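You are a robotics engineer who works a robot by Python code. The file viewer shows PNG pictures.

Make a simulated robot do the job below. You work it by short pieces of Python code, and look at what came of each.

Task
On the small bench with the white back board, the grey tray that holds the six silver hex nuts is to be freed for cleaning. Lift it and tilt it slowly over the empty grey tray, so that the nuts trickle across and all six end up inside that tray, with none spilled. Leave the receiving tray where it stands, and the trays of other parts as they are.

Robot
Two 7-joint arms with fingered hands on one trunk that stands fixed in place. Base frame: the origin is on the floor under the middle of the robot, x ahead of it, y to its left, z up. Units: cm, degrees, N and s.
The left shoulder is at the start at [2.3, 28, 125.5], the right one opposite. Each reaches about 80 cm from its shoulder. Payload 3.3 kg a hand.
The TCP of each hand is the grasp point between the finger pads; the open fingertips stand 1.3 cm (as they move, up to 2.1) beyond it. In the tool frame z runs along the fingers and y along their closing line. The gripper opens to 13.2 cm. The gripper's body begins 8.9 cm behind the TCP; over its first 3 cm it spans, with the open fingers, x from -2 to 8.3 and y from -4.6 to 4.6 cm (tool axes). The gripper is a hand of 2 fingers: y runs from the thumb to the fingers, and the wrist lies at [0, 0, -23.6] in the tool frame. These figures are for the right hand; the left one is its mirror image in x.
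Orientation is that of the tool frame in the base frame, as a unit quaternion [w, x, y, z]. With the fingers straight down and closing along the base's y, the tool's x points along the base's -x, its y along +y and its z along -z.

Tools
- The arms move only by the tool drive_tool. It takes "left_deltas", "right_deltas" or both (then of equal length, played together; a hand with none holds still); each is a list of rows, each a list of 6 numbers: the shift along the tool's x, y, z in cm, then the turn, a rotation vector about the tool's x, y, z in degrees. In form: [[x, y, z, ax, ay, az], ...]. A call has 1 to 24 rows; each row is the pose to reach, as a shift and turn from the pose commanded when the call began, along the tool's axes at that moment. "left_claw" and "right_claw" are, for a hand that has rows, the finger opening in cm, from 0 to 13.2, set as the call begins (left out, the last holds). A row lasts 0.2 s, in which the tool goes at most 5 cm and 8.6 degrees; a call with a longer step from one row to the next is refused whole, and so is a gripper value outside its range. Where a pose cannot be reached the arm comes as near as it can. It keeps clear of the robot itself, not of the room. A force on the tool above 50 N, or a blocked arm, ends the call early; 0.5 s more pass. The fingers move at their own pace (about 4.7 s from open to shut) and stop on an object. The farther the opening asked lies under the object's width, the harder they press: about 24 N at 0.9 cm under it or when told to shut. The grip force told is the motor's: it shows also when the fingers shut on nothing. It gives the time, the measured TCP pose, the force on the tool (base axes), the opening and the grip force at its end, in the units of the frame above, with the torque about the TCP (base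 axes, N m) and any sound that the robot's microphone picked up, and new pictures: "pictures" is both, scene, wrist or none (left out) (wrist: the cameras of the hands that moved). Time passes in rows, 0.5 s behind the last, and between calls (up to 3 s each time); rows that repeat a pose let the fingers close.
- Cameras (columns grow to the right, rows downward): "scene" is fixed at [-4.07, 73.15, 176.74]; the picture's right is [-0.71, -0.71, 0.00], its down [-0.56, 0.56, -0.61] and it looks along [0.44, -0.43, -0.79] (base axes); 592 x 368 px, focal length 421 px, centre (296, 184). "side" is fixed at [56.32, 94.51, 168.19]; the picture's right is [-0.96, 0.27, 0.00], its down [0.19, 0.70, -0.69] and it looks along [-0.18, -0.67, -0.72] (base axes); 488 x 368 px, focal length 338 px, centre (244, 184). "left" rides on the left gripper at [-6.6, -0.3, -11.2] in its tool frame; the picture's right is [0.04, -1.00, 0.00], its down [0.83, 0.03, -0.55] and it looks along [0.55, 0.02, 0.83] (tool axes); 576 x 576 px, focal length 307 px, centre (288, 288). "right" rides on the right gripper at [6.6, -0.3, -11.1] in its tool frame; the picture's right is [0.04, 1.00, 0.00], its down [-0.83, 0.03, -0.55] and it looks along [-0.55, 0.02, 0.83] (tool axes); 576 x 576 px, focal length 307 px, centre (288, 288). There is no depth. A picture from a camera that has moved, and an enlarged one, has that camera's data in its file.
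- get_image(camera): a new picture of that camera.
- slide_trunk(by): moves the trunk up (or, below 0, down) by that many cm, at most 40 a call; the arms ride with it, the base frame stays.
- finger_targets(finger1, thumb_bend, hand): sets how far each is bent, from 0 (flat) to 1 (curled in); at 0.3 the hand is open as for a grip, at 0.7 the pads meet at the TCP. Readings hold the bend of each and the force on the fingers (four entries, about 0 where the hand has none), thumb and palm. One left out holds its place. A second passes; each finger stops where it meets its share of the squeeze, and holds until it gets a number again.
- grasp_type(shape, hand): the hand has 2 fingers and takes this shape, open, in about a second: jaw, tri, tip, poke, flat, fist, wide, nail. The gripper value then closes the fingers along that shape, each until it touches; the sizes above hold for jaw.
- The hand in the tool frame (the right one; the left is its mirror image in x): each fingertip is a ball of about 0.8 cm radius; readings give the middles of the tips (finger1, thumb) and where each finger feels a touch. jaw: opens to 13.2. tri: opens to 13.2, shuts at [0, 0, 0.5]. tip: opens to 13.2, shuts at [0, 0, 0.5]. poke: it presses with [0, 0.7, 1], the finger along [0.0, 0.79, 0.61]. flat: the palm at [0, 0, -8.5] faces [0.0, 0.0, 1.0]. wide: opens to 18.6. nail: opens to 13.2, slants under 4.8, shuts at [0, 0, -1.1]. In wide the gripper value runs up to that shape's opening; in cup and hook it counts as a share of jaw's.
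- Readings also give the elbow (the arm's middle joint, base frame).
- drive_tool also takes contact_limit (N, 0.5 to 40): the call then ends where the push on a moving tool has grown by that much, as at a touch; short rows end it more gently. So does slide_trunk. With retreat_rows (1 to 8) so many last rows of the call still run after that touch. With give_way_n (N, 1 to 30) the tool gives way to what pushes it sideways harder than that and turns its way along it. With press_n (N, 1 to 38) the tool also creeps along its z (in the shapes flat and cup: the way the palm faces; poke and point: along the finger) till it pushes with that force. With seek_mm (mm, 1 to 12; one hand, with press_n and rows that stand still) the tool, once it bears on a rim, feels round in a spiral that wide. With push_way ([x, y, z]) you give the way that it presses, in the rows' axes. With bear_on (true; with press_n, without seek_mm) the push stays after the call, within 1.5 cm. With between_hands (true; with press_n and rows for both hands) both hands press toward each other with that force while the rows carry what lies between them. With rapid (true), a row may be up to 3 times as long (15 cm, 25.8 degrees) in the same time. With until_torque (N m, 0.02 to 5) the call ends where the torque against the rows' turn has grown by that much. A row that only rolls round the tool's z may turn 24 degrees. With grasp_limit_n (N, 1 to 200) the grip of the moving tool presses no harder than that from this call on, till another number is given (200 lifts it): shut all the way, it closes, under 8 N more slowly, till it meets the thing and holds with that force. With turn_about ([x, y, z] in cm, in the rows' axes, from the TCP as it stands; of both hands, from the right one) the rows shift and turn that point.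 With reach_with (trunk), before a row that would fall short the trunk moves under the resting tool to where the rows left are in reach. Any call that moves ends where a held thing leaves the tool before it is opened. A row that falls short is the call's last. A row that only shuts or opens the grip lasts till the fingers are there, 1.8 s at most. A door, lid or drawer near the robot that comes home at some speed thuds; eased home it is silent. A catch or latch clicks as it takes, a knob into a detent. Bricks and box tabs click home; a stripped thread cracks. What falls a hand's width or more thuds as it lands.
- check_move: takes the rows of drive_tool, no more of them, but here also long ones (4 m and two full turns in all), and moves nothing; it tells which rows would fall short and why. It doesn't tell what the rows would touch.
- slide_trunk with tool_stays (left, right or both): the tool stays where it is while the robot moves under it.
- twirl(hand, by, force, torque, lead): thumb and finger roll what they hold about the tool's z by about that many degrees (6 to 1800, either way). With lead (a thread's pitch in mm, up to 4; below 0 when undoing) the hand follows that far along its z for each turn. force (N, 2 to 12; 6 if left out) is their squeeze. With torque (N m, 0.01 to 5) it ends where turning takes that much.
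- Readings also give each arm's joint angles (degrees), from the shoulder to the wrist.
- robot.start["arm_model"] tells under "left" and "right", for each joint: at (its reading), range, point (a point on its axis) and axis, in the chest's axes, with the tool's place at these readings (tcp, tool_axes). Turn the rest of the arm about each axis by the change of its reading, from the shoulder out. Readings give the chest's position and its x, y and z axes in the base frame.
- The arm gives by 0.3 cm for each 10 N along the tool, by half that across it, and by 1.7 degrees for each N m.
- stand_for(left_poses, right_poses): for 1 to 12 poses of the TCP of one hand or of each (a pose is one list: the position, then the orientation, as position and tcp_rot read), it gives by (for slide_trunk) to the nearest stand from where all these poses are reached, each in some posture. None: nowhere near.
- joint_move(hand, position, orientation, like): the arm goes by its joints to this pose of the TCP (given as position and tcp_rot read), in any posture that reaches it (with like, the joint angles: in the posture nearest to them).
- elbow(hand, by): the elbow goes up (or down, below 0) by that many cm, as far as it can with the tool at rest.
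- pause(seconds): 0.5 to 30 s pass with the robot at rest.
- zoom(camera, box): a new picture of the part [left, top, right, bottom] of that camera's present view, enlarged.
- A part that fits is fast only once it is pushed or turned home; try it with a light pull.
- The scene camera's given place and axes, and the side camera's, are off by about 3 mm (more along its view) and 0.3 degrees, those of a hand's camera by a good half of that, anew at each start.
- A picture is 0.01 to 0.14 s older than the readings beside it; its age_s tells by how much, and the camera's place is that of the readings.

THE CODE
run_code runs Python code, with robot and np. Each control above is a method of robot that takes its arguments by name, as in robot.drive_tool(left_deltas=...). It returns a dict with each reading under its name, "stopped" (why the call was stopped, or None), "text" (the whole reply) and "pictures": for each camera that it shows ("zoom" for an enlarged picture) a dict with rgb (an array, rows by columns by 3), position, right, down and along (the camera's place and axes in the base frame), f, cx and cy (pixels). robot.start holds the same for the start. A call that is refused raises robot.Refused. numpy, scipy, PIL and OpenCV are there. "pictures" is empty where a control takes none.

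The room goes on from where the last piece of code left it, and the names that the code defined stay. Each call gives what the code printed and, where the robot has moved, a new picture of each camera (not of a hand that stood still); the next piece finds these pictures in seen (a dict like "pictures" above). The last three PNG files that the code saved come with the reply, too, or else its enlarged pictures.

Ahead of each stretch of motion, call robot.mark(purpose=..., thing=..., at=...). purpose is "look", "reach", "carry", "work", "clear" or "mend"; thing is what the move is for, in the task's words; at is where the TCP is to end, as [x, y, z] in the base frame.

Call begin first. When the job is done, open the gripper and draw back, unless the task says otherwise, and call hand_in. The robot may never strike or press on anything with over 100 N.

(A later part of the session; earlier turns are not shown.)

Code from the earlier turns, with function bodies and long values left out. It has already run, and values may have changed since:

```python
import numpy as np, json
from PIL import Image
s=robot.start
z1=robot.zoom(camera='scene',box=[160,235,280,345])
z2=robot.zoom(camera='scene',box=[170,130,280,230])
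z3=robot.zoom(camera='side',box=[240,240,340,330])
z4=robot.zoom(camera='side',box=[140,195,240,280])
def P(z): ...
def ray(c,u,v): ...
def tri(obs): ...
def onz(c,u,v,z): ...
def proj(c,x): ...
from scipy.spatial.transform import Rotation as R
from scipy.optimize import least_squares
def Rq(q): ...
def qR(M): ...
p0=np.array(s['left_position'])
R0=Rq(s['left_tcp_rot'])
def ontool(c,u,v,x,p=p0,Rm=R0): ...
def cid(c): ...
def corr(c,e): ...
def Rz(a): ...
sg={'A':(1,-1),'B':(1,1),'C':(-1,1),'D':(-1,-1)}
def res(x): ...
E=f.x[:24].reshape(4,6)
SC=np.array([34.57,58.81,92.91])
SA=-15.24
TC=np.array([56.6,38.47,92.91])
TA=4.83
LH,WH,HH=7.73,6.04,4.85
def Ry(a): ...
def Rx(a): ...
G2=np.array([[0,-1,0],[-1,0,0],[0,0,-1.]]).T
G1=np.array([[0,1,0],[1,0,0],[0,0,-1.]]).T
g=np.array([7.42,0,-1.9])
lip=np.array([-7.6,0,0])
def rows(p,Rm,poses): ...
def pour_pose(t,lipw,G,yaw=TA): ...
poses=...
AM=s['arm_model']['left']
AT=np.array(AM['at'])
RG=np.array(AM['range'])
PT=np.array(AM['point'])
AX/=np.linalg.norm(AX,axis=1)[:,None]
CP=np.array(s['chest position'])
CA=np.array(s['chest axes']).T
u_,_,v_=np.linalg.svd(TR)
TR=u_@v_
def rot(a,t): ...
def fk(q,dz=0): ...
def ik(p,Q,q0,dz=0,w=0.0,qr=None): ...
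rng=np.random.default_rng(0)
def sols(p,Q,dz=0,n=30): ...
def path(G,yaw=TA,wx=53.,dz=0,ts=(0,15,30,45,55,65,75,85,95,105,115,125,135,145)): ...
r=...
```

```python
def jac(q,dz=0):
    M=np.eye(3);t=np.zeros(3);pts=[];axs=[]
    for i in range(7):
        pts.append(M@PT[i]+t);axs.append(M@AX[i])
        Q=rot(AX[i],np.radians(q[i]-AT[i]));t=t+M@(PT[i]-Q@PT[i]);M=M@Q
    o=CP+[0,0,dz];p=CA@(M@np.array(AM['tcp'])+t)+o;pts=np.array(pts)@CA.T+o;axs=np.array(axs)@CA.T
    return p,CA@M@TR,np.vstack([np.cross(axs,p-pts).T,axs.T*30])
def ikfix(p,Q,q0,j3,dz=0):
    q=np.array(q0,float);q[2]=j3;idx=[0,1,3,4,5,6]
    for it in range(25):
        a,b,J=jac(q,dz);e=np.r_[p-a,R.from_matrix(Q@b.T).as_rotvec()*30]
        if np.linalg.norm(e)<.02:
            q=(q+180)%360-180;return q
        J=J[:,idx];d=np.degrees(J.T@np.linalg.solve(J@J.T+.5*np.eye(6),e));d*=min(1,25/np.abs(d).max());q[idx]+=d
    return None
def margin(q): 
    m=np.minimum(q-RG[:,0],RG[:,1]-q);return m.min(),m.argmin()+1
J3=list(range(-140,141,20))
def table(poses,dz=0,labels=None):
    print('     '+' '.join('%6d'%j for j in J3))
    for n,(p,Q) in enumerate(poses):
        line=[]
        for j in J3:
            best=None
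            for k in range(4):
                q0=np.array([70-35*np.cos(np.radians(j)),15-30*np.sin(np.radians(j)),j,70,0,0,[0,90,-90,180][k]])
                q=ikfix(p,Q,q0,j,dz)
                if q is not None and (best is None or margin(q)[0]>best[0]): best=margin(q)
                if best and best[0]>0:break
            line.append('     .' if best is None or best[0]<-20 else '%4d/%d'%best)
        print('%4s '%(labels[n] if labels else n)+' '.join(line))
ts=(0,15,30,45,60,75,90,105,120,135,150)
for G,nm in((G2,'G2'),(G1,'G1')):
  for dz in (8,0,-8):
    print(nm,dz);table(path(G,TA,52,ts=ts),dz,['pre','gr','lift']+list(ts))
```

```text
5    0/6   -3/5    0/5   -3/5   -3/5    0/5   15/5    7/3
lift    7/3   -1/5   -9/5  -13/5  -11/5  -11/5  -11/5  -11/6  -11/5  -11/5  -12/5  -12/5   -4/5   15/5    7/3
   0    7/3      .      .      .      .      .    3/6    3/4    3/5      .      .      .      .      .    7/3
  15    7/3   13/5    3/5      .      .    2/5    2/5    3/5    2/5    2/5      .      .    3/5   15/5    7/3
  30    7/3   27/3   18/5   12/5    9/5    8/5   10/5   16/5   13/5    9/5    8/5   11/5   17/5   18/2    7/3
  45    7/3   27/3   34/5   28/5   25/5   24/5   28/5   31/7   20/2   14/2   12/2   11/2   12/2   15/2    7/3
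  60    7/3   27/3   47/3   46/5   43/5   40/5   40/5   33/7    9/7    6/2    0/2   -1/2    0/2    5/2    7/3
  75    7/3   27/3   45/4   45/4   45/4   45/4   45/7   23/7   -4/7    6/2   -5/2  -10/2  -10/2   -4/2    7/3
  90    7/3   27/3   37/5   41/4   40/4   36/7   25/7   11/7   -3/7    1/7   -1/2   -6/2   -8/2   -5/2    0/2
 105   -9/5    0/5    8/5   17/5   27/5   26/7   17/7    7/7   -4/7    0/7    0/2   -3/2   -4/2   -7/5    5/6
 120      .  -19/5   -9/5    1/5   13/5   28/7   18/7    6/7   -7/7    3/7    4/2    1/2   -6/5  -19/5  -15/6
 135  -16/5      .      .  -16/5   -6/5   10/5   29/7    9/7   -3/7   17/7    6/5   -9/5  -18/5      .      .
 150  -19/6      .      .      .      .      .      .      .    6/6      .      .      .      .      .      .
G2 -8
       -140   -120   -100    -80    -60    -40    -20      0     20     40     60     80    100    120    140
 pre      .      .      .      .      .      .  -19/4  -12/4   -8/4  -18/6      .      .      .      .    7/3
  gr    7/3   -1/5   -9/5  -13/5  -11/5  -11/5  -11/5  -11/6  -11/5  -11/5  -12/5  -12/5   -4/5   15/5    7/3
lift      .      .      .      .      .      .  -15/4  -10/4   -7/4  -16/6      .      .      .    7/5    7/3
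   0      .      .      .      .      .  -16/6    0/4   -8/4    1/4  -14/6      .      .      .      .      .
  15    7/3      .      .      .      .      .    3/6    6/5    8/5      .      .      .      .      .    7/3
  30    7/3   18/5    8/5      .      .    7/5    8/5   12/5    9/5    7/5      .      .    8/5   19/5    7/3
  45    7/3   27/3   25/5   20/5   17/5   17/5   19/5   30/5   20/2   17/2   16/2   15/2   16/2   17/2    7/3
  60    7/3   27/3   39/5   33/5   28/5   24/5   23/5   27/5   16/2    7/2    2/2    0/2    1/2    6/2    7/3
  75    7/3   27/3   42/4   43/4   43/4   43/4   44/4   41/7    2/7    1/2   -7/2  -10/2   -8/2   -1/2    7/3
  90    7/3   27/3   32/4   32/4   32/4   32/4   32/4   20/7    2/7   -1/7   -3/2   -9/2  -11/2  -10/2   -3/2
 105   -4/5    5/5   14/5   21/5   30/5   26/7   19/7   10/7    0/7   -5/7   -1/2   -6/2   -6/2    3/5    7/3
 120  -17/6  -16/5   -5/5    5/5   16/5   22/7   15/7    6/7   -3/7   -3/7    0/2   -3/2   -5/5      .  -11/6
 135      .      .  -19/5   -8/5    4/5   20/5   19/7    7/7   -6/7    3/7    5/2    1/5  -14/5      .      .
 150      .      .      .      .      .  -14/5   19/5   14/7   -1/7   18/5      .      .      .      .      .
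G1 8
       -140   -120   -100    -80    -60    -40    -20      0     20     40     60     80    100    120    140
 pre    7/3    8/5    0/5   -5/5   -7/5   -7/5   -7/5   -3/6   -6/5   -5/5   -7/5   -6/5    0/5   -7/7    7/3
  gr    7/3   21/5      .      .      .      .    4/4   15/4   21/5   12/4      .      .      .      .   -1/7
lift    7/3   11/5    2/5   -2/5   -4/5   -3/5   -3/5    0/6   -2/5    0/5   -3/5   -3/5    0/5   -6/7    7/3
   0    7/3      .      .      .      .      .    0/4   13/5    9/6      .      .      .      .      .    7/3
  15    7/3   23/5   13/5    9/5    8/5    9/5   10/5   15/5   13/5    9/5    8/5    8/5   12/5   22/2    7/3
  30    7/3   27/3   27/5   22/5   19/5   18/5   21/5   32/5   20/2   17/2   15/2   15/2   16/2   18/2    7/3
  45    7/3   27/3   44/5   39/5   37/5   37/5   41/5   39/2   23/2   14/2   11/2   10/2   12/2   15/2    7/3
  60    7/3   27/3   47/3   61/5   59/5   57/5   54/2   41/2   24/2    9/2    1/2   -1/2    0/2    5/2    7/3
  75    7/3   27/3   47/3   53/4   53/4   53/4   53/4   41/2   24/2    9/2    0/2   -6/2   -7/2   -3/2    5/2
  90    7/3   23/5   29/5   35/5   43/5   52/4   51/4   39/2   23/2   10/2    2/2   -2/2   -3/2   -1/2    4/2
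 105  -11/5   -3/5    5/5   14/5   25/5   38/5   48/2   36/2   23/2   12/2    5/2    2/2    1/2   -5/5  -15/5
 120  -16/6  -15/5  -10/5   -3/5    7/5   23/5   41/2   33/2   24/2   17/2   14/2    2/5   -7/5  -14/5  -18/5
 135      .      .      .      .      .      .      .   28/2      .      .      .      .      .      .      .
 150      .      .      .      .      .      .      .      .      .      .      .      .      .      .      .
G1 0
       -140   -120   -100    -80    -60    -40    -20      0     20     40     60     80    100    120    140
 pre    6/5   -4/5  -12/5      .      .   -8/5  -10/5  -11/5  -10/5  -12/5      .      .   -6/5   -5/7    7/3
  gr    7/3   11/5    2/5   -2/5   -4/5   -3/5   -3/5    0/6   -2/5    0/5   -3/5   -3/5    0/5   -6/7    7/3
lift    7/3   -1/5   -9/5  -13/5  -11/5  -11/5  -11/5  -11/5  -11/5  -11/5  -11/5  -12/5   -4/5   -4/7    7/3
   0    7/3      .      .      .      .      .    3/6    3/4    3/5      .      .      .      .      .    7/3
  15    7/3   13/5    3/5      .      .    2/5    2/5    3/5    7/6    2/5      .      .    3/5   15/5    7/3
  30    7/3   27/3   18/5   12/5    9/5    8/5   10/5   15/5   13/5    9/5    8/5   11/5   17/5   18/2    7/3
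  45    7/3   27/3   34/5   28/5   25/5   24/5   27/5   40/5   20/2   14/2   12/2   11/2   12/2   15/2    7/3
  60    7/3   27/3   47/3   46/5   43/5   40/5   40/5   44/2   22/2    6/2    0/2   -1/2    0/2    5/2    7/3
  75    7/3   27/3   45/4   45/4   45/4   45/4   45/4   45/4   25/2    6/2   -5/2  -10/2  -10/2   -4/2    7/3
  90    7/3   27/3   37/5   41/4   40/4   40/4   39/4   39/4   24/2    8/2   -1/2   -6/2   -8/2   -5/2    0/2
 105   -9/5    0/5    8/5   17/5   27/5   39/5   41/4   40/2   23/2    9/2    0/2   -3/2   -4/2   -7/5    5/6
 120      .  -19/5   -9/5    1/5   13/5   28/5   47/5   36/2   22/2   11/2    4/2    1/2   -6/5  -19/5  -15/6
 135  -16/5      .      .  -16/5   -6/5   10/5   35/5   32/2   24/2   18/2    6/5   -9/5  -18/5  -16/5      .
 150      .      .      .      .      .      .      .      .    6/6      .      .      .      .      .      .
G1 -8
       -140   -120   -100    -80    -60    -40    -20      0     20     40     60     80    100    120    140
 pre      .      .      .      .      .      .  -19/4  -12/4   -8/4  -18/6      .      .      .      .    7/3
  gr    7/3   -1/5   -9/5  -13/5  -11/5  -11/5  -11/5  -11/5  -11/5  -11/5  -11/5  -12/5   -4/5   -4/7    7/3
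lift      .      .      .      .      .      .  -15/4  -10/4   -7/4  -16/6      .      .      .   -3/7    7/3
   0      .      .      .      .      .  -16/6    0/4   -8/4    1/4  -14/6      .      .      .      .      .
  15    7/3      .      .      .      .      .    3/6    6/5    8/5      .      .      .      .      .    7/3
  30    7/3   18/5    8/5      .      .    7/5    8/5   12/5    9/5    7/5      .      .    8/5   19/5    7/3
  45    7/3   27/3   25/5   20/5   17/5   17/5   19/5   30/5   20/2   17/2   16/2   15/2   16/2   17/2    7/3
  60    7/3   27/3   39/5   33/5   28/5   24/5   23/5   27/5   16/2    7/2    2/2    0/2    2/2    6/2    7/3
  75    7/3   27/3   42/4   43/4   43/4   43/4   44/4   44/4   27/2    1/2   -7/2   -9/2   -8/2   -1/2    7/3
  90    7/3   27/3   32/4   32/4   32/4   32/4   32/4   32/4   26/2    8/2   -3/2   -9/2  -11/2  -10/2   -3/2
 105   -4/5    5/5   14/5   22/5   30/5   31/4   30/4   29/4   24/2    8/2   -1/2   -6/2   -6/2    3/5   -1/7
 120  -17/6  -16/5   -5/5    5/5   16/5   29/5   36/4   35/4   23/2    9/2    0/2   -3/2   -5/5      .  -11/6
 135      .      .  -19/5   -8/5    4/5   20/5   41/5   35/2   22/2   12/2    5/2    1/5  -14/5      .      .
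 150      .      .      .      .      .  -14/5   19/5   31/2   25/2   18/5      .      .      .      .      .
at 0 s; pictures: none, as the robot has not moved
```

```python
def Gl(G,phi): return Rx(phi)@G     # phi>0: fingers point toward +y of the tray, wrist toward the robot
def best(p,Q,dz,js=range(-50,51,10)):
    out=None
    for j in js:
        for q0 in ([40,15-30*np.sin(np.radians(j)),j,60,0,-40,0],[55,15-30*np.sin(np.radians(j)),j,40,0,-100,-40]):
            q=ikfix(p,Q,q0,j,dz)
            if q is not None and (out is None or margin(q)[0]>margin(out)[0]): out=q
    return out
print(Gl(G1,20)[:,2])
for phi in (0,15,25):
  for dz in (0,5,10):
    ps=path(Gl(G1,phi),TA,52,ts=ts);ps[0]=(ps[1][0]-6*ps[1][1][:,2],ps[1][1])
    o=[best(p,Q,dz) for p,Q in ps]
    print(phi,dz,' '.join('    .' if q is None else '%3d/%d'%margin(q) for q in o))
    q1=o[0];a=fk(AT,dz)[0];b=ps[0][0];u=(b-a)/np.linalg.norm(b-a)
    pp=np.array([fk(AT+(q1-AT)*k,dz)[0] for k in np.linspace(0,1,21)])
    dev=np.linalg.norm((pp-a)-np.outer((pp-a)@u,u),axis=1)
    print('      pre',q1.round(0),'dev',dev.max().round(1),pp[dev.argmax()],'minz',pp[:,2].min().round(1))
```

```text
[ 0.    0.34 -0.94]
0 0  -6/6   2/6  -8/6  -1/4   7/6  21/6  40/5  44/2  45/4  40/4  41/4  47/5  36/2  26/6
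      pre [  45.   29.   20.   70.   10. -121.  -58.] dev 38.0 [ 50.57  74.62 131.58] minz 97.0
0 5   1/6  15/5  -1/6   5/4  14/6  27/6  40/5  51/5  49/4  47/4  50/4  44/2  31/2     .
      pre [  42.   25.   30.   67.   -8. -114.  -46.] dev 39.3 [ 52.9   74.4  134.47] minz 97.0
0 10  11/6  27/4   6/6  12/6  21/6  37/5  45/5  61/5  56/4  55/4  46/2  39/2   0/4     .
      pre [  45.   26.   10.   49.   53. -104.  -94.] dev 33.0 [ 53.69  69.06 131.45] minz 97.0
15 0  -4/6   6/6  -5/6  -1/5   6/6  20/6  37/6  48/6  48/4  40/2  39/2  35/2  25/2  17/2
      pre [  34.   24.   20.   90.   -6. -119.  -39.] dev 39.0 [ 45.61  75.51 133.09] minz 96.8
15 5   3/6  15/6   2/6   3/4  12/6  16/5  46/6  52/6  52/4  40/5  37/2  32/2  20/2     .
      pre [  29.   22.   20.   87.   -5. -111.  -38.] dev 39.3 [ 46.33  75.79 135.14] minz 96.8
15 10  12/6  29/6  10/6  11/6  19/6  30/5  48/2  56/2  50/5  41/5  34/2  28/2  19/2     .
      pre [  25.   21.   20.   82.   -6. -103.  -35.] dev 39.8 [ 47.56  75.88 138.04] minz 96.8
25 0  -1/6  10/6  -1/6  -1/4   4/6  16/6  31/5  41/2  26/5  28/2  28/2  27/2  18/2  12/6
      pre [  26.   27.   10.  100.   -3. -116.  -32.] dev 40.9 [ 37.98  77.96 133.67] minz 96.4
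25 5   6/6  19/6   5/6   3/5  10/6  21/6  36/5  43/6  29/5  28/2  27/2  25/2  13/2     .
      pre [  21.   25.   10.   96.   -4. -108.  -28.] dev 41.3 [ 38.85  78.07 136.91] minz 96.4
25 10  15/6  23/5  14/6  10/6  18/6  30/2  44/6  45/2  33/5  29/5  26/2  19/5  14/2     .
      pre [ 18.  24.  10.  90. -10. -99. -21.] dev 42.3 [ 40.23  78.15 141.58] minz 96.4
at 0 s; pictures: none, as the robot has not moved
```

```python
from scipy.spatial.transform import Slerp
def C(c):
    for k,i in(('scene',0),('side',1)):
        if np.allclose(c['position'],s['pictures'][k]['position']): return corr(c,E[i])
    return c
sc=C(s['pictures']['scene']);sd=C(s['pictures']['side'])
for c,uv in((C(P(z1)),(372,366)),(C(P(z1)),(399,2)),(C(P(z2)),(418,2)),(C(P(z3)),(486,222)),(C(P(z4)),(486,221)),(C(P(z4)),(40,4))):
    x=onz(c,*uv,88.09);print(x,x[0]+x[1])
print('handle end',tri([(C(P(z1)),407,131),(s['pictures']['left'],215,87),(s['pictures']['right'],488,192)]))
print('handle end',tri([(C(P(z2)),431,28),(s['pictures']['right'],307,317)]))
def ease(n):
    u=np.arange(1,n+1)/n;return u*u*(3-2*u)
gp=SC+Rz(SA)@g;gR=Rz(SA)@G1
pre=gp+[0,0,6.5]
sl=Slerp([0,1],R.from_matrix([R0,gR]))
ctrl=pre+[0,0,14]
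app=[((1-k)**2*p0+2*k*(1-k)*ctrl+k*k*pre,sl(k).as_matrix()) for k in ease(20)]
def steps(p,Q,ps):
    a=[(p,Q)]+ps
    return max(np.linalg.norm(a[i+1][0]-a[i][0]) for i in range(len(ps))),max(np.degrees(R.from_matrix(a[i][1].T@a[i+1][1]).magnitude()) for i in range(len(ps)))
print(steps(p0,R0,app))
print(robot.check_move(left_deltas=rows(p0,R0,app+[(gp,gR)]))['text'])
for p,Q in app[::3]+[(gp,gR)]:
    print(p,[ (lambda q: None if q is None else q.round(0).tolist())(ikfix(p,Q,[110,10,j,70,50,40,-130],j)) for j in (130,142)])
```

```text
[22.35 61.95 88.09] 84.30234133802755
[40.66 43.77 88.09] 84.42909488361407
[66.11 18.67 88.09] 84.77980013300335
[20.12 64.1  88.09] 84.22474460946266
[41.18 43.44 88.09] 84.62217270181625
[67.64 16.56 88.09] 84.20071545586755
handle end (array([37.99, 46.7 , 75.3 ]), [0.06, 0.06, 0.1])
handle end (array([72.75, 12.2 , 75.23]), [0.23, 0.23])
(np.float64(2.877507100464958), np.float64(7.866693272122171))
every row is in reach
left fingertips at the last pose, as now bent (base frame): [[48.7, 54.8, 90.6], [34.3, 58.7, 90.6]]
[ 31.89  35.59 123.11] [[162.0, -17.0, 130.0, 105.0, 62.0, 62.0, -79.0], [169.0, -12.0, 142.0, 107.0, 43.0, 65.0, -87.0]]
[ 33.72  39.54 120.81] [[158.0, -11.0, 130.0, 102.0, 54.0, 60.0, -98.0], [164.0, -6.0, 142.0, 104.0, 34.0, 63.0, -106.0]]
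[ 36.58  45.73 116.47] [[149.0, -1.0, 130.0, 94.0, 46.0, 56.0, -124.0], [156.0, 4.0, 142.0, 97.0, 24.0, 59.0, -135.0]]
[ 39.23  51.46 110.95] [[138.0, 10.0, 130.0, 82.0, 45.0, 52.0, -150.0], [144.0, 14.0, 142.0, 86.0, 22.0, 56.0, -163.0]]
[ 40.94  55.15 105.22] [[127.0, 18.0, 130.0, 71.0, 49.0, 48.0, -170.0], [133.0, 21.0, 142.0, 76.0, 26.0, 52.0, 175.0]]
[ 41.62  56.63 100.4 ] [[118.0, 21.0, 130.0, 64.0, 53.0, 44.0, 175.0], [124.0, 24.0, 142.0, 69.0, 31.0, 49.0, 160.0]]
[41.73 56.86 97.71] [[113.0, 22.0, 130.0, 61.0, 54.0, 40.0, 166.0], [119.0, 25.0, 142.0, 67.0, 33.0, 46.0, 152.0]]
[41.73 56.86 91.01] [[101.0, 24.0, 130.0, 54.0, 57.0, 32.0, 171.0], [107.0, 26.0, 142.0, 61.0, 40.0, 39.0, 157.0]]
at 0 s; pictures: scene, side
```

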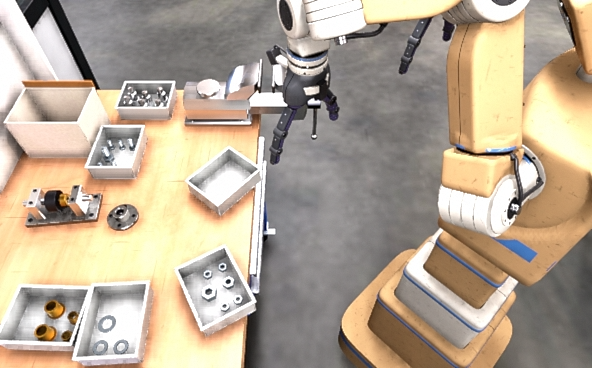

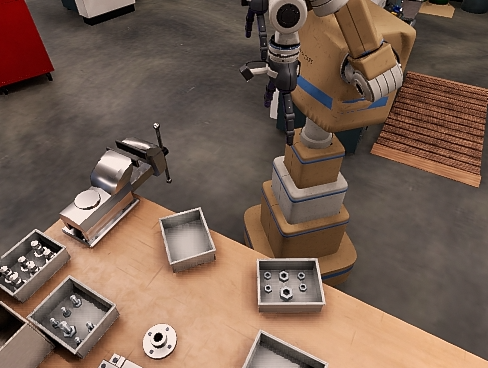

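```python
def scan(p,Q,dz,js=range(96,146,2)):
    out=[]
    for j in js:
        q=ikfix(p,Q,[100,15,j,55,60,30,-160],j,dz)
        if q is not None: out.append((margin(q)[0],q))
    m,q=max(out,key=lambda a:a[0]);return round(m,1),q.round(0).tolist()
for phi in (-10,0,10,20):
    Q=Rz(SA)@Gl(G1,phi)
    for dz in (0,4):
        print(phi,dz,[scan(gp+[0,0,h],Q,dz) for h in (6,0)])
# whole job with the trunk up by 6 after the grasp
J3=list(range(-40,141,15))
table(path(G1,TA,52,ts=ts)[1:],6,['gr','lift']+list(ts))
```

```text
Traceback (most recent call last):
  File "code12", line 11, in <module>
    print(phi,dz,[scan(gp+[0,0,h],Q,dz) for h in (6,0)])
                  ~~~~^^^^^^^^^^^^^^^^^
  File "code12", line 7, in scan
    m,q=max(out,key=lambda a:a[0]);return round(m,1),q.round(0).tolist()
        ~~~^^^^^^^^^^^^^^^^^^^^^^^
ValueError: max() iterable argument is empty
at 0 s; pictures: none, as the robot has not moved
```

```python
for phi in (0,5,10,20):
    Q=Rz(SA)@Gl(G1,phi)
    for dz in (0,4):
        print(phi,dz,[scan(gp+[0,0,h],Q,dz) for h in (6,0)])
J3=list(range(-40,141,15))
table(path(G1,TA,52,ts=ts)[1:],6,['gr','lift']+list(ts))
```

```text
0 0 [(np.float64(11.0), [115.0, 23.0, 136.0, 64.0, 44.0, 43.0, 159.0]), (np.float64(9.0), [105.0, 25.0, 138.0, 59.0, 46.0, 37.0, 162.0])]
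0 4 [(np.float64(10.1), [108.0, 24.0, 136.0, 60.0, 47.0, 38.0, 162.0]), (np.float64(8.5), [84.0, 27.0, 112.0, 28.0, 76.0, 14.0, -163.0])]
5 0 [(np.float64(14.7), [115.0, 17.0, 132.0, 72.0, 42.0, 35.0, 157.0]), (np.float64(11.9), [106.0, 18.0, 134.0, 67.0, 42.0, 29.0, 160.0])]
5 4 [(np.float64(13.0), [110.0, 18.0, 134.0, 70.0, 41.0, 31.0, 158.0]), (np.float64(9.4), [99.0, 20.0, 136.0, 62.0, 42.0, 26.0, 163.0])]
10 0 [(np.float64(15.8), [116.0, 11.0, 130.0, 79.0, 38.0, 28.0, 156.0]), (np.float64(13.0), [107.0, 13.0, 134.0, 75.0, 36.0, 23.0, 158.0])]
10 4 [(np.float64(14.5), [110.0, 12.0, 132.0, 76.0, 37.0, 25.0, 157.0]), (np.float64(11.0), [101.0, 15.0, 136.0, 71.0, 35.0, 21.0, 160.0])]
20 0 [(np.float64(16.6), [115.0, 2.0, 130.0, 90.0, 29.0, 17.0, 155.0]), (np.float64(13.0), [107.0, 4.0, 134.0, 86.0, 26.0, 12.0, 158.0])]
20 4 [(np.float64(14.5), [109.0, 3.0, 132.0, 87.0, 28.0, 14.0, 157.0]), (np.float64(11.0), [101.0, 6.0, 136.0, 81.0, 25.0, 10.0, 161.0])]
        -40    -25    -10      5     20     35     50     65     80     95    110    125    140
  gr      .    6/4   10/5   11/5   14/5   18/6    5/4      .      .      .      .    0/7    3/7
lift   -7/5   -7/5   -5/6   -2/6   -6/5   -6/5   -4/6   -7/5   -6/5   -2/5    0/7   -2/7    7/3
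   0      .   -7/4    6/4    5/6    4/6      .      .      .      .      .      .      .    7/3
  15    6/5    7/5    9/5   15/6    9/5    7/5    6/5    5/5    6/5    8/5   14/5   22/3    7/3
  30   15/5   17/5   21/5   33/5   20/2   18/2   16/5   15/5   15/2   15/2   16/2   18/2    7/3
  45   34/5   36/5   42/5   36/2   22/2   15/2   12/2   11/2   10/2   11/2   13/2   16/2    7/3
  60   53/5   53/5   49/2   38/2   23/2   11/2    3/2    0/2   -1/2    0/2    1/2    6/2    7/3
  75   50/4   50/4   50/2   38/2   24/2   12/2    3/2   -3/2   -7/2   -8/2   -7/2   -2/2    6/2
  90   48/4   48/4   47/4   35/2   23/2   13/2    5/2    0/2   -3/2   -4/2   -4/2   -1/2    3/2
 105   38/5   50/5   44/2   33/2   23/2   14/2    7/2    2/2    0/2    0/2   -1/5   -9/5  -17/5
 120   25/5   40/5   38/2   31/2   23/2   17/2   12/2   10/2    4/5   -4/5  -12/5  -18/5      .
 135      .      .   29/5   29/2   28/2      .      .      .      .      .      .      .      .
 150      .      .      .      .      .      .      .      .      .      .      .      .      .
at 0 s; pictures: none, as the robot has not moved
```

```python
J3=list(range(-10,141,15))
ps=[(gp+[0,0,5.5],Rz(SA)@Ry(-t)@G1) for t in (10,15,20,25)]+[(gp+[0,0,3],Rz(SA)@Ry(-7)@G1),(gp,gR)]
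table(ps,0,[10,15,20,25,'mid','gr'])
preR=Rz(SA)@Ry(-18)@G1;pre=gp+[0,0,5.5]
sl=Slerp([0,1],R.from_matrix([R0,preR]));ctrl=pre-10*preR[:,2]
app=[((1-k)**2*p0+2*k*(1-k)*ctrl+k*k*pre,sl(k).as_matrix()) for k in ease(20)]
print(steps(p0,R0,app))
print(robot.check_move(left_deltas=rows(p0,R0,app))['text'])
for j in (125,110,90,60,30,10): 
    q=ikfix(pre,preR,[70,15,j,60,60,-30,-120],j);print(q.round(0),fk(q)[2][3])
```

```text
-10      5     20     35     50     65     80     95    110    125    140
  10  -17/6  -10/6   -5/6      .      .  -11/6  -11/5   -7/7    0/7   12/7    7/3
  15      .  -12/6   -6/6      .      .   -7/6  -13/5   -3/5    6/7   16/7    7/3
  20  -13/5  -15/6   -7/6   -2/6      .      .  -12/6   -5/5    7/5   21/7    7/3
  25   -3/5  -13/5   -9/6   -3/6      .      .   -7/6   -8/5    5/5   22/3    7/3
 mid  -12/6   -5/6      .      .  -17/5  -10/6   -9/5   -3/7   -4/7    7/7    7/3
  gr   -3/5    1/6   -2/5   -1/5   -3/5   -3/5   -3/5   -1/5    2/7   -4/7    7/3
(np.float64(3.075909342160458), np.float64(7.948307941259788))
left hand would fall short: row 14, 15, 16, 17, 18, 19, 20 (row 14: joint 5, 7 at its end (1 is at the shoulder); short by 0.4 cm and 2.0 degrees; another posture of the arm reaches the last pose; with reach_with the robot looks for a place from which the rows are in reach)
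left fingertips at the last pose, as now bent (base frame): [[48.5, 54.8, 98.4], [34.8, 58.5, 93.8]]
[115.  24. 125.  78.  59.  15. 152.] [ 26.3   42.05 134.68]
[105.  20. 110.  72.  76.   3. 163.] [ 28.23  40.49 130.93]
[ 92.  18.  90.  64.  93. -17. 172.] [ 29.07  39.87 125.96]
[ 77.  22.  60.  51. 111. -50. 179.] [ 27.86  41.45 120.61]
[ 72.  32.  30.  31. 127. -85. 177.] [ 25.88  44.48 119.99]
[  75.   35.   10.   13.  130. -107.  178.] [ 25.64  45.34 121.91]
at 0 s; pictures: scene, side
```

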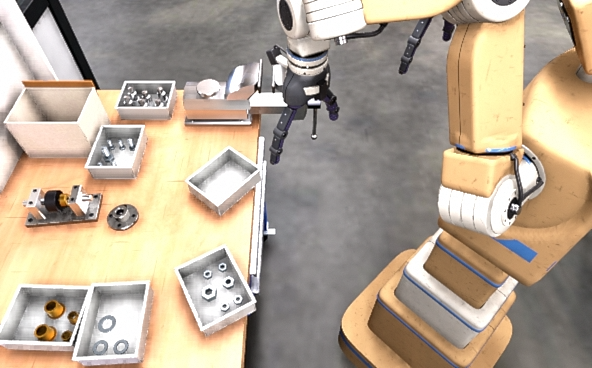

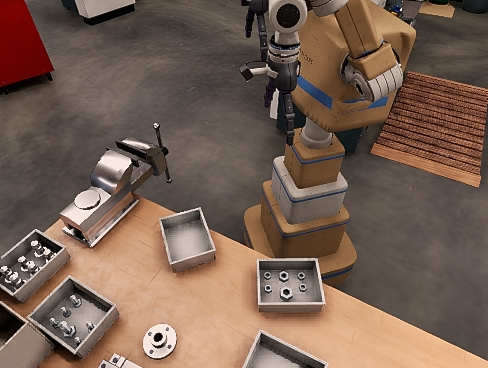

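```python
def scan(p,Q,dz,js=range(70,146,2)):
    out=[]
    for j in js:
        q=ikfix(p,Q,[100,15,j,55,60,30,-160],j,dz)
        if q is not None:
            if q[6]>0:q[6]-=360
            out.append((margin(q)[0],q))
    if not out: return None
    m,q=max(out,key=lambda a:a[0]);return round(float(m),1),q.round(0).astype(int).tolist()
for phi in (0,5,10,15):
    Q=Rz(SA)@Gl(G1,phi)
    for dz in (0,4):
        print(phi,dz,[scan(gp+[0,0,h],Q,dz) for h in (5,0)])
def sweep(p,Q,dz,q):
    for j in range(130,-1,-10):
        q2=ikfix(p,Q,q,j,dz)
        if q2 is None: print(j,None);continue
        q=q2;print(q.round(0),fk(q,dz)[2][3],margin(q))
for t in (35,45):
    p,Q=path(G1,TA,52,ts=[t])[-1];print(t,p);sweep(p,Q,6,[110,0,130,60,30,0,-150])
```

```text
0 0 [(1.7, [98, 22, 106, 42, 82, 18, -170]), (4.4, [91, 24, 108, 37, 79, 14, -168])]
0 4 [(3.5, [92, 23, 106, 38, 80, 13, -167]), (8.5, [84, 27, 112, 28, 76, 14, -163])]
5 0 [(-0.5, [93, 13, 92, 53, 84, 4, -172]), (3.0, [87, 14, 94, 50, 80, 0, -169])]
5 4 [(2.0, [88, 14, 94, 51, 81, 1, -170]), (6.9, [81, 15, 96, 45, 76, -2, -165])]
10 0 [(-1.6, [89, 7, 84, 62, 85, -3, -174]), (2.7, [82, 7, 84, 59, 81, -10, -169])]
10 4 [(1.9, [83, 7, 84, 60, 82, -9, -170]), (7.3, [77, 8, 86, 55, 77, -12, -164])]
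15 0 [(-1.6, [83, 1, 76, 70, 86, -10, -173]), (3.5, [77, 1, 78, 67, 80, -15, -169])]
15 4 [(2.1, [79, 1, 78, 68, 81, -14, -170]), (8.5, [73, 2, 80, 63, 75, -17, -163])]
35 [ 65.51  39.22 106.26]
[ 104.   -4.  130.   55.   42.    5. -146.] [ 31.12  28.04 136.66] (np.float64(17.0), np.int64(3))
[ 101.   -6.  120.   52.   48.    0. -138.] [ 31.31  27.36 135.4 ] (np.float64(16.85421607547252), np.int64(2))
[  98.   -7.  110.   50.   53.   -5. -131.] [ 31.44  26.89 134.11] (np.float64(15.524776500825737), np.int64(2))
[  94.   -8.  100.   48.   57.  -11. -124.] [ 31.51  26.57 132.86] (np.float64(14.652633641125561), np.int64(2))
[  91.   -9.   90.   46.   60.  -18. -117.] [ 31.53  26.36 131.63] (np.float64(14.153150595622293), np.int64(2))
[  88.   -9.   80.   44.   62.  -24. -111.] [ 31.5   26.22 130.41] (np.float64(13.958138605497282), np.int64(2))
[  84.   -9.   70.   43.   63.  -32. -104.] [ 31.42  26.13 129.17] (np.float64(14.031004949021337), np.int64(2))
[ 81.  -9.  60.  43.  63. -39. -98.] [ 31.29  26.1  127.87] (np.float64(14.376513177335568), np.int64(2))
[ 77.  -8.  50.  44.  62. -47. -91.] [ 31.08  26.17 126.44] (np.float64(15.045723035015357), np.int64(2))
[ 73.  -7.  40.  45.  60. -55. -83.] [ 30.76  26.38 124.83] (np.float64(16.14328649492964), np.int64(2))
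[ 69.  -5.  30.  48.  56. -63. -73.] [ 30.28  26.85 122.95] (np.float64(17.860657969176316), np.int64(2))
[ 64.  -2.  20.  52.  48. -71. -59.] [ 29.47  27.84 120.59] (np.float64(20.680035195784797), np.int64(2))
[ 55.  11.  10.  60. -23. -79.  14.] [ 27.09  34.12 117.17] (np.float64(34.075607282862165), np.int64(2))
[ 60.  19.   0.  52. -49. -71.  43.] [ 27.46  37.48 119.89] (np.float64(35.282108306654976), np.int64(5))
45 [ 68.63  39.49 107.82]
[ 103.   -6.  130.   56.   35.   -5. -146.] [ 31.21  27.35 136.05] (np.float64(17.0), np.int64(3))
[ 100.   -8.  120.   55.   40.   -9. -138.] [ 31.35  26.44 134.76] (np.float64(15.038051069480929), np.int64(2))
[  96.  -10.  110.   53.   44.  -14. -130.] [ 31.42  25.73 133.39] (np.float64(13.252568621204517), np.int64(2))
[  93.  -11.  100.   52.   47.  -19. -122.] [ 31.43  25.21 131.98] (np.float64(11.969309509420384), np.int64(2))
[  89.  -12.   90.   51.   49.  -24. -115.] [ 31.38  24.84 130.53] (np.float64(11.149931173295101), np.int64(2))
[  85.  -12.   80.   50.   50.  -30. -107.] [ 31.27  24.6  129.04] (np.float64(10.769481750254783), np.int64(2))
[  81.  -12.   70.   50.   50.  -36. -100.] [ 31.09  24.51 127.49] (np.float64(10.82672892905083), np.int64(2))
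[ 77. -12.  60.  51.  50. -42. -91.] [ 30.82  24.57 125.84] (np.float64(11.354283023698315), np.int64(2))
[ 72. -11.  50.  52.  48. -49. -82.] [ 30.44  24.84 124.07] (np.float64(12.433954166767933), np.int64(2))
[ 68.  -9.  40.  53.  44. -55. -71.] [ 29.91  25.41 122.12] (np.float64(14.233418879923505), np.int64(2))
[ 63.  -6.  30.  56.  36. -61. -57.] [ 29.15  26.49 119.94] (np.float64(17.146378462414503), np.int64(2))
[ 57.  -1.  20.  59.  20. -67. -35.] [ 28.01  28.66 117.5 ] (np.float64(22.306148681285833), np.int64(2))
[ 53.   9.  10.  60. -12. -69.   4.] [ 26.81  33.25 116.35] (np.float64(32.32014436905192), np.int64(2))
[ 56.  17.   0.  57. -32. -64.  30.] [ 26.67  36.75 117.82] (np.float64(40.39883560684652), np.int64(2))
at 0 s; pictures: none, as the robot has not moved
```

```python
cur=[p0.copy(),R0.copy()]
def show(r):
    for k in ('stopped','clock','left_position','left_tcp_rot','left_wrist_force','left_ft_torque','left_width','left_gripper_force','left_finger forces','left_fingertips','left_joint angles','left_elbow','chest position'):
        if k in r: print(k,r[k])
    for k in r:
        if k not in s and k not in('text','pictures'): print('*',k,r[k])
def go(ps,check=True,**kw):
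    global last
    rw=rows(cur[0],cur[1],ps)
    if check:
        c=robot.check_move(left_deltas=rw)['text']
        if 'every row is in reach' not in c: print('NOT MOVED',c);return None
    last=robot.drive_tool(left_deltas=rw,**kw);show(last)
    if last['stopped'] is None: cur[0],cur[1]=ps[-1][0].copy(),ps[-1][1].copy()
    else: cur[0],cur[1]=np.array(last['left_position']),Rq(last['left_tcp_rot'])
    print('err',np.array(last['left_position'])-ps[-1][0],R.from_matrix(Rq(last['left_tcp_rot'])@ps[-1][1].T).as_rotvec(degrees=True))
    return last
pre=gp+[0,0,5];ctrl=pre+[0,0,9]
sl=Slerp([0,1],R.from_matrix([R0,gR]))
app=[((1-k)**2*p0+2*k*(1-k)*ctrl+k*k*pre,sl(k).as_matrix()) for k in ease(20)]
print(steps(p0,R0,app))
robot.mark(purpose='reach',thing='grey tray with the six hex nuts',at=[float(v) for v in gp])
r=go(app,left_claw=2.6)
```

```text
(np.float64(3.1497691720150462), np.float64(7.866693272122171))
stopped None
clock 5.1
left_position [41.74, 56.72, 95.99]
left_tcp_rot [0.0, 0.794, 0.608, -0.001]
left_wrist_force [0.1, 0.1, 0.2]
left_ft_torque [0.05, 0.01, 0.0]
left_width 2.59
left_gripper_force 0.0
left_finger forces [0.0, 0.1, 0.0, 0.1, 0.1, 0.0]
left_fingertips [[-0.04, 2.14, 0.52], [-0.04, -2.24, 0.47]]
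left_joint angles [99.9, 19.8, 107.4, 49.0, 79.9, 19.8, -174.4]
left_elbow [28.23, 40.28, 129.13]
chest position [0.63, 0.33, 125.55]
* left joints allow a turn about the tool's z of [0.0, -360.0]
err [ 0.01 -0.14 -0.02] [-0.07  0.09  0.13]
at 5 s; pictures: scene, left, side
```

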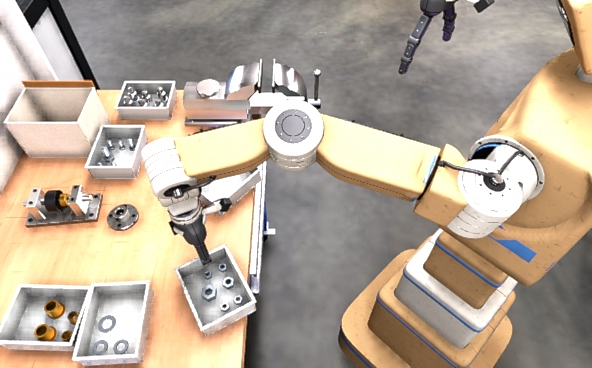

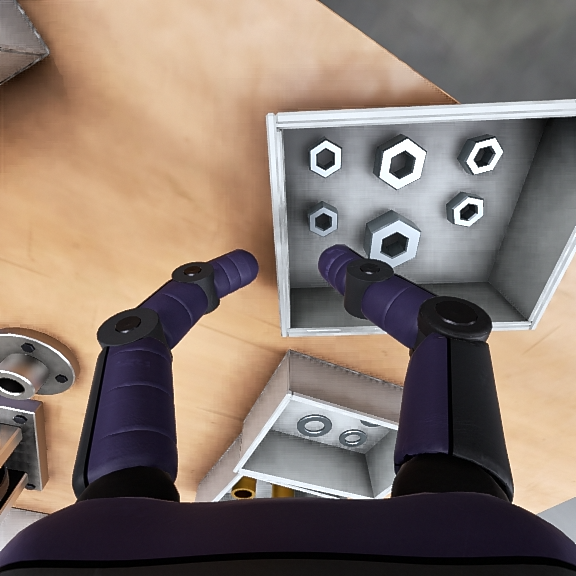

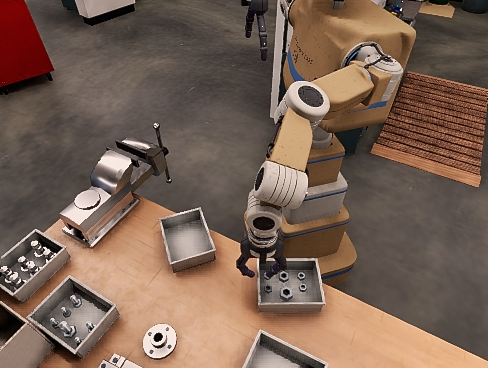

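```python
W=seen['left'];pW=np.array(last['left_position']);RW=Rq(last['left_tcp_rot'])
za=robot.zoom(camera='left',box=[230,95,350,215]);zb=robot.zoom(camera='left',box=[230,230,350,350])
for k,(a,b) in sg.items():
    X=SC+Rz(SA)@[a*LH,b*WH,0];print(k,proj(W,X))
for uv in((266,114),(281,336),(533,329)):
    print(Rz(SA).T@(onz(W,*uv,92.91)-SC))
for uv,x in (((128,324),-1.15),((192,271),-1.0),((458,313),-1.15),((369,268),-1.0)):
    print(ontool(W,*uv,x,pW,RW))
for uv,z in(((322,220),89.33),((325,158),89.33),((402,163),89.7),((393,246),90.0),((484,156),89.3),((468,211),89.3),((381,151),89.7),((422,176),89.7),((370,232),90),((416,259),90)):
    print(Rz(SA).T@(onz(W,*uv,z)-SC))
```

```text
A [271.12 111.  ]
B [284.26 335.28]
C [537.6  328.19]
D [663.71  94.17]
[ 7.95 -5.94  0.  ]
[7.94 6.09 0.  ]
[-7.48  6.1   0.  ]
[-1.15  4.41 -4.32]
[-1.    3.42 -1.08]
[-1.15 -5.1  -4.27]
[-1.   -3.24 -1.3 ]
[ 5.21  0.03 -3.58]
[ 5.13 -3.5  -3.58]
[ 1.02 -3.16 -3.21]
[ 0.87  1.61 -2.91]
[-3.51 -3.27 -3.61]
[-3.52 -0.2  -3.61]
[ 2.23 -3.81 -3.21]
[-0.19 -2.44 -3.21]
[ 2.39  0.63 -2.91]
[-0.72  2.57 -2.91]
at 5 s; pictures: 036_zoom.png, 037_zoom.png
```

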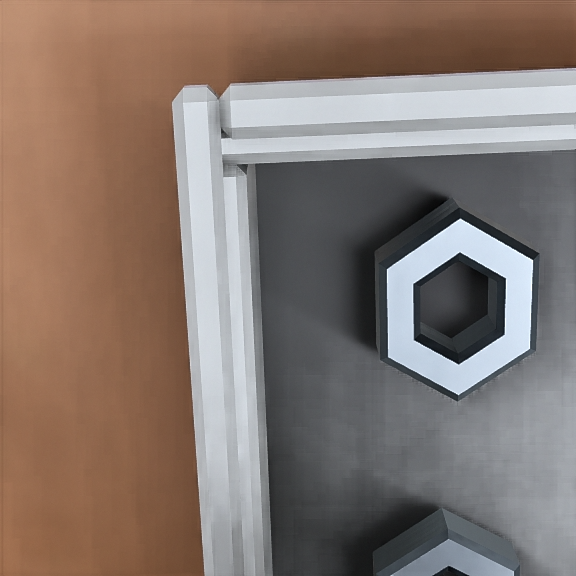

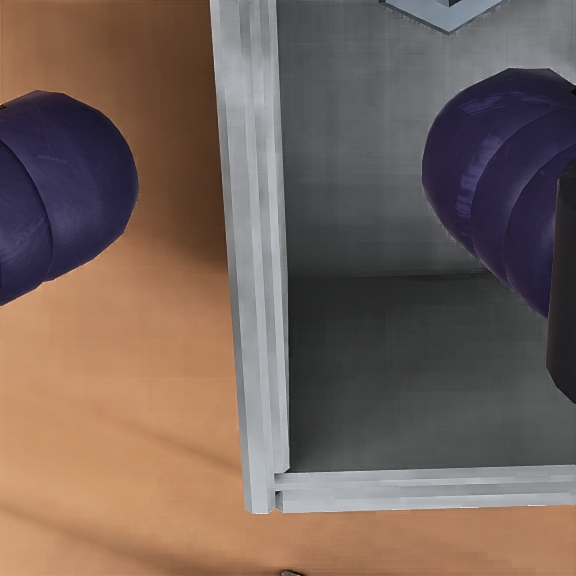

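```python
r=go([(pre+(gp-pre)*k,gR) for k in ease(7)],contact_limit=6)
if r and r['stopped'] is None:
    F0=np.array(r['left_wrist_force'])
    r=go([(gp,gR)]*3,check=False,left_claw=0)
```

```text
stopped None
clock 7.6
left_position [41.51, 56.73, 90.98]
left_tcp_rot [0.001, 0.794, 0.608, -0.002]
left_wrist_force [0.0, 0.3, 0.4]
left_ft_torque [0.05, 0.02, -0.01]
left_width 2.59
left_gripper_force 0.0
left_finger forces [0.0, 0.0, 0.0, 0.0, 0.0, 0.0]
left_fingertips [[-0.04, 2.14, 0.52], [-0.04, -2.24, 0.47]]
left_joint angles [92.8, 20.9, 109.9, 45.5, 76.4, 15.8, -173.0]
left_elbow [28.07, 40.89, 125.73]
chest position [0.63, 0.36, 125.55]
* left joints allow a turn about the tool's z of [0.0, -360.0]
err [-0.22 -0.13 -0.03] [-0.23  0.11  0.13]
stopped None
clock 9.4
left_position [41.51, 56.74, 90.95]
left_tcp_rot [0.001, 0.794, 0.608, -0.002]
left_wrist_force [-0.3, 0.3, 0.8]
left_ft_torque [0.0, -0.02, 0.04]
left_width 0.13
left_gripper_force 24.3
left_finger forces [20.3, 0.0, 0.0, 0.0, 20.1, 0.0]
left_fingertips [[-0.01, 0.74, 0.4], [-0.01, -0.45, 0.21]]
left_joint angles [92.8, 20.8, 109.8, 45.7, 76.3, 15.6, -173.1]
left_elbow [28.64, 41.06, 125.51]
chest position [0.65, 0.37, 125.55]
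* left_mean force [0.23, -0.15, 0.09]
* left_touch [[0.0, 0.36, 0.4], [-0.03, 0.05, 0.31]]
* right_mean force [0.14, -0.14, 0.12]
* left joints allow a turn about the tool's z of [0.0, -360.0]
err [-0.22 -0.12 -0.06] [-0.23  0.11  0.13]
at 9 s; pictures: scene, left, side
```

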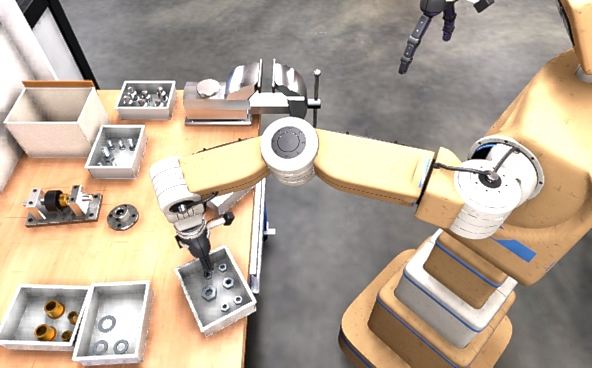

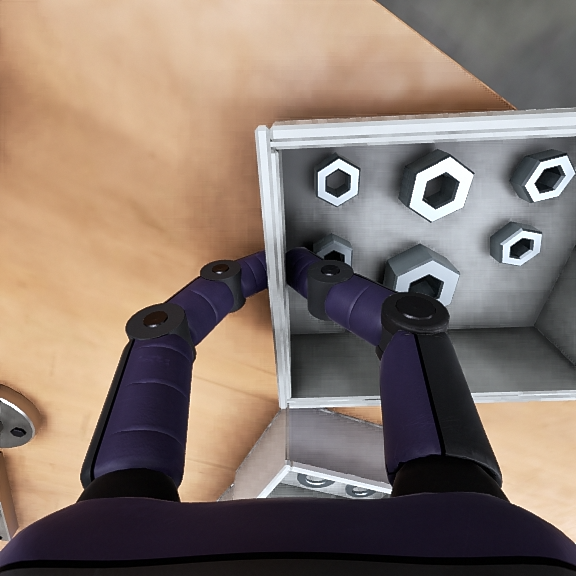

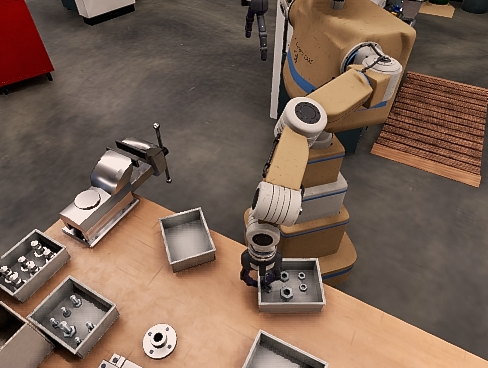

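```python
Wg=seen['left'];pg=np.array(last['left_position']);Rg=Rq(last['left_tcp_rot'])
robot.mark(purpose='carry',thing='grey tray with the six hex nuts',at=[float(v) for v in gp+[0,0,5]])
last=robot.slide_trunk(by=5);show(last)
```

```text
stopped None
clock 10.7
left_position [41.72, 56.85, 96.02]
left_tcp_rot [0.001, 0.794, 0.608, -0.001]
left_wrist_force [0.1, 0.2, -2.9]
left_ft_torque [-0.01, -0.21, 0.02]
left_width 0.11
left_gripper_force 23.8
left_finger forces [22.7, 0.0, 0.1, 0.1, 23.3, 0.1]
left_fingertips [[-0.01, 0.74, 0.4], [-0.02, -0.56, 0.38]]
left_joint angles [87.9, 21.9, 98.2, 36.8, 83.7, 4.3, -164.1]
left_elbow [28.1, 41.43, 128.92]
chest position [0.77, 0.32, 130.41]
* left_touch [[-0.02, 0.4, 0.87], [-0.04, -0.16, 0.32]]
at 11 s; pictures: scene, right, left, side
```

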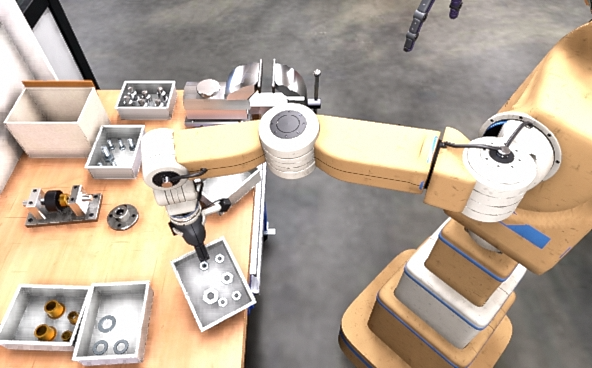

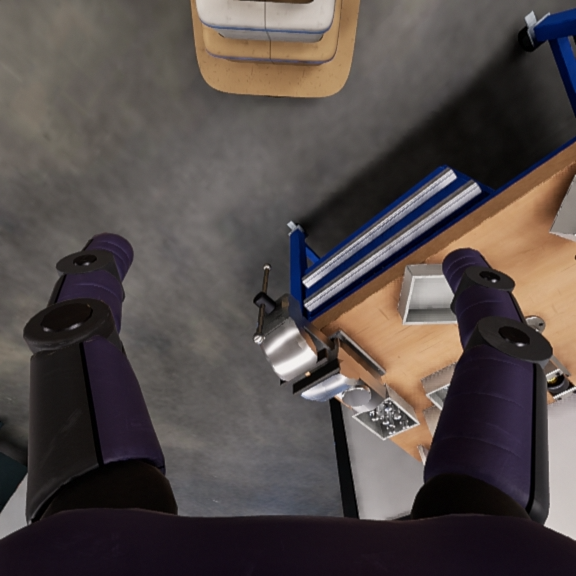

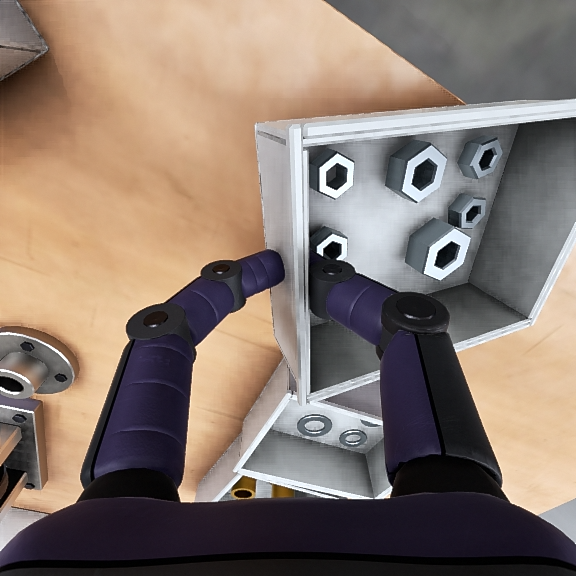

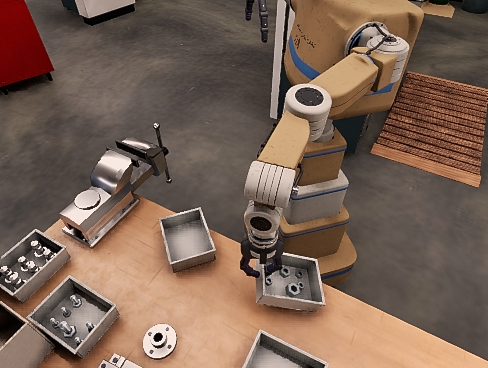

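```python
pz=robot.pause(seconds=1.0);show(pz)
W2=robot.get_image(camera='left')['pictures']['left']
za=robot.zoom(camera='scene',box=[160,225,280,340]);zb=robot.zoom(camera='side',box=[235,235,340,325])
Image.fromarray(W2['rgb']).resize((1152,1152),Image.LANCZOS).save('w.png')
Image.fromarray(P(za)['rgb']).save('a.png');Image.fromarray(P(zb)['rgb']).save('b.png')
```

```text
stopped None
clock 11.7
left_position [41.78, 56.77, 96.04]
left_tcp_rot [0.002, 0.794, 0.608, 0.0]
left_wrist_force [0.3, 0.6, -2.7]
left_ft_torque [-0.01, -0.15, -0.02]
left_width 0.12
left_gripper_force 23.6
left_finger forces [22.9, 0.0, 0.0, 0.1, 23.7, 0.0]
left_fingertips [[-0.01, 0.74, 0.4], [-0.02, -0.56, 0.38]]
left_joint angles [88.0, 21.8, 98.2, 36.9, 83.7, 4.2, -164.2]
left_elbow [28.1, 41.43, 128.92]
chest position [0.74, 0.3, 130.42]
* left_mean force [-0.02, 0.03, -2.76]
* left_touch [[0.04, 0.4, 0.71], [-0.01, -0.16, 0.31]]
* right_mean force [0.18, -0.05, 0.31]
at 12 s; pictures: scene, side, w.png, a.png, b.png
```

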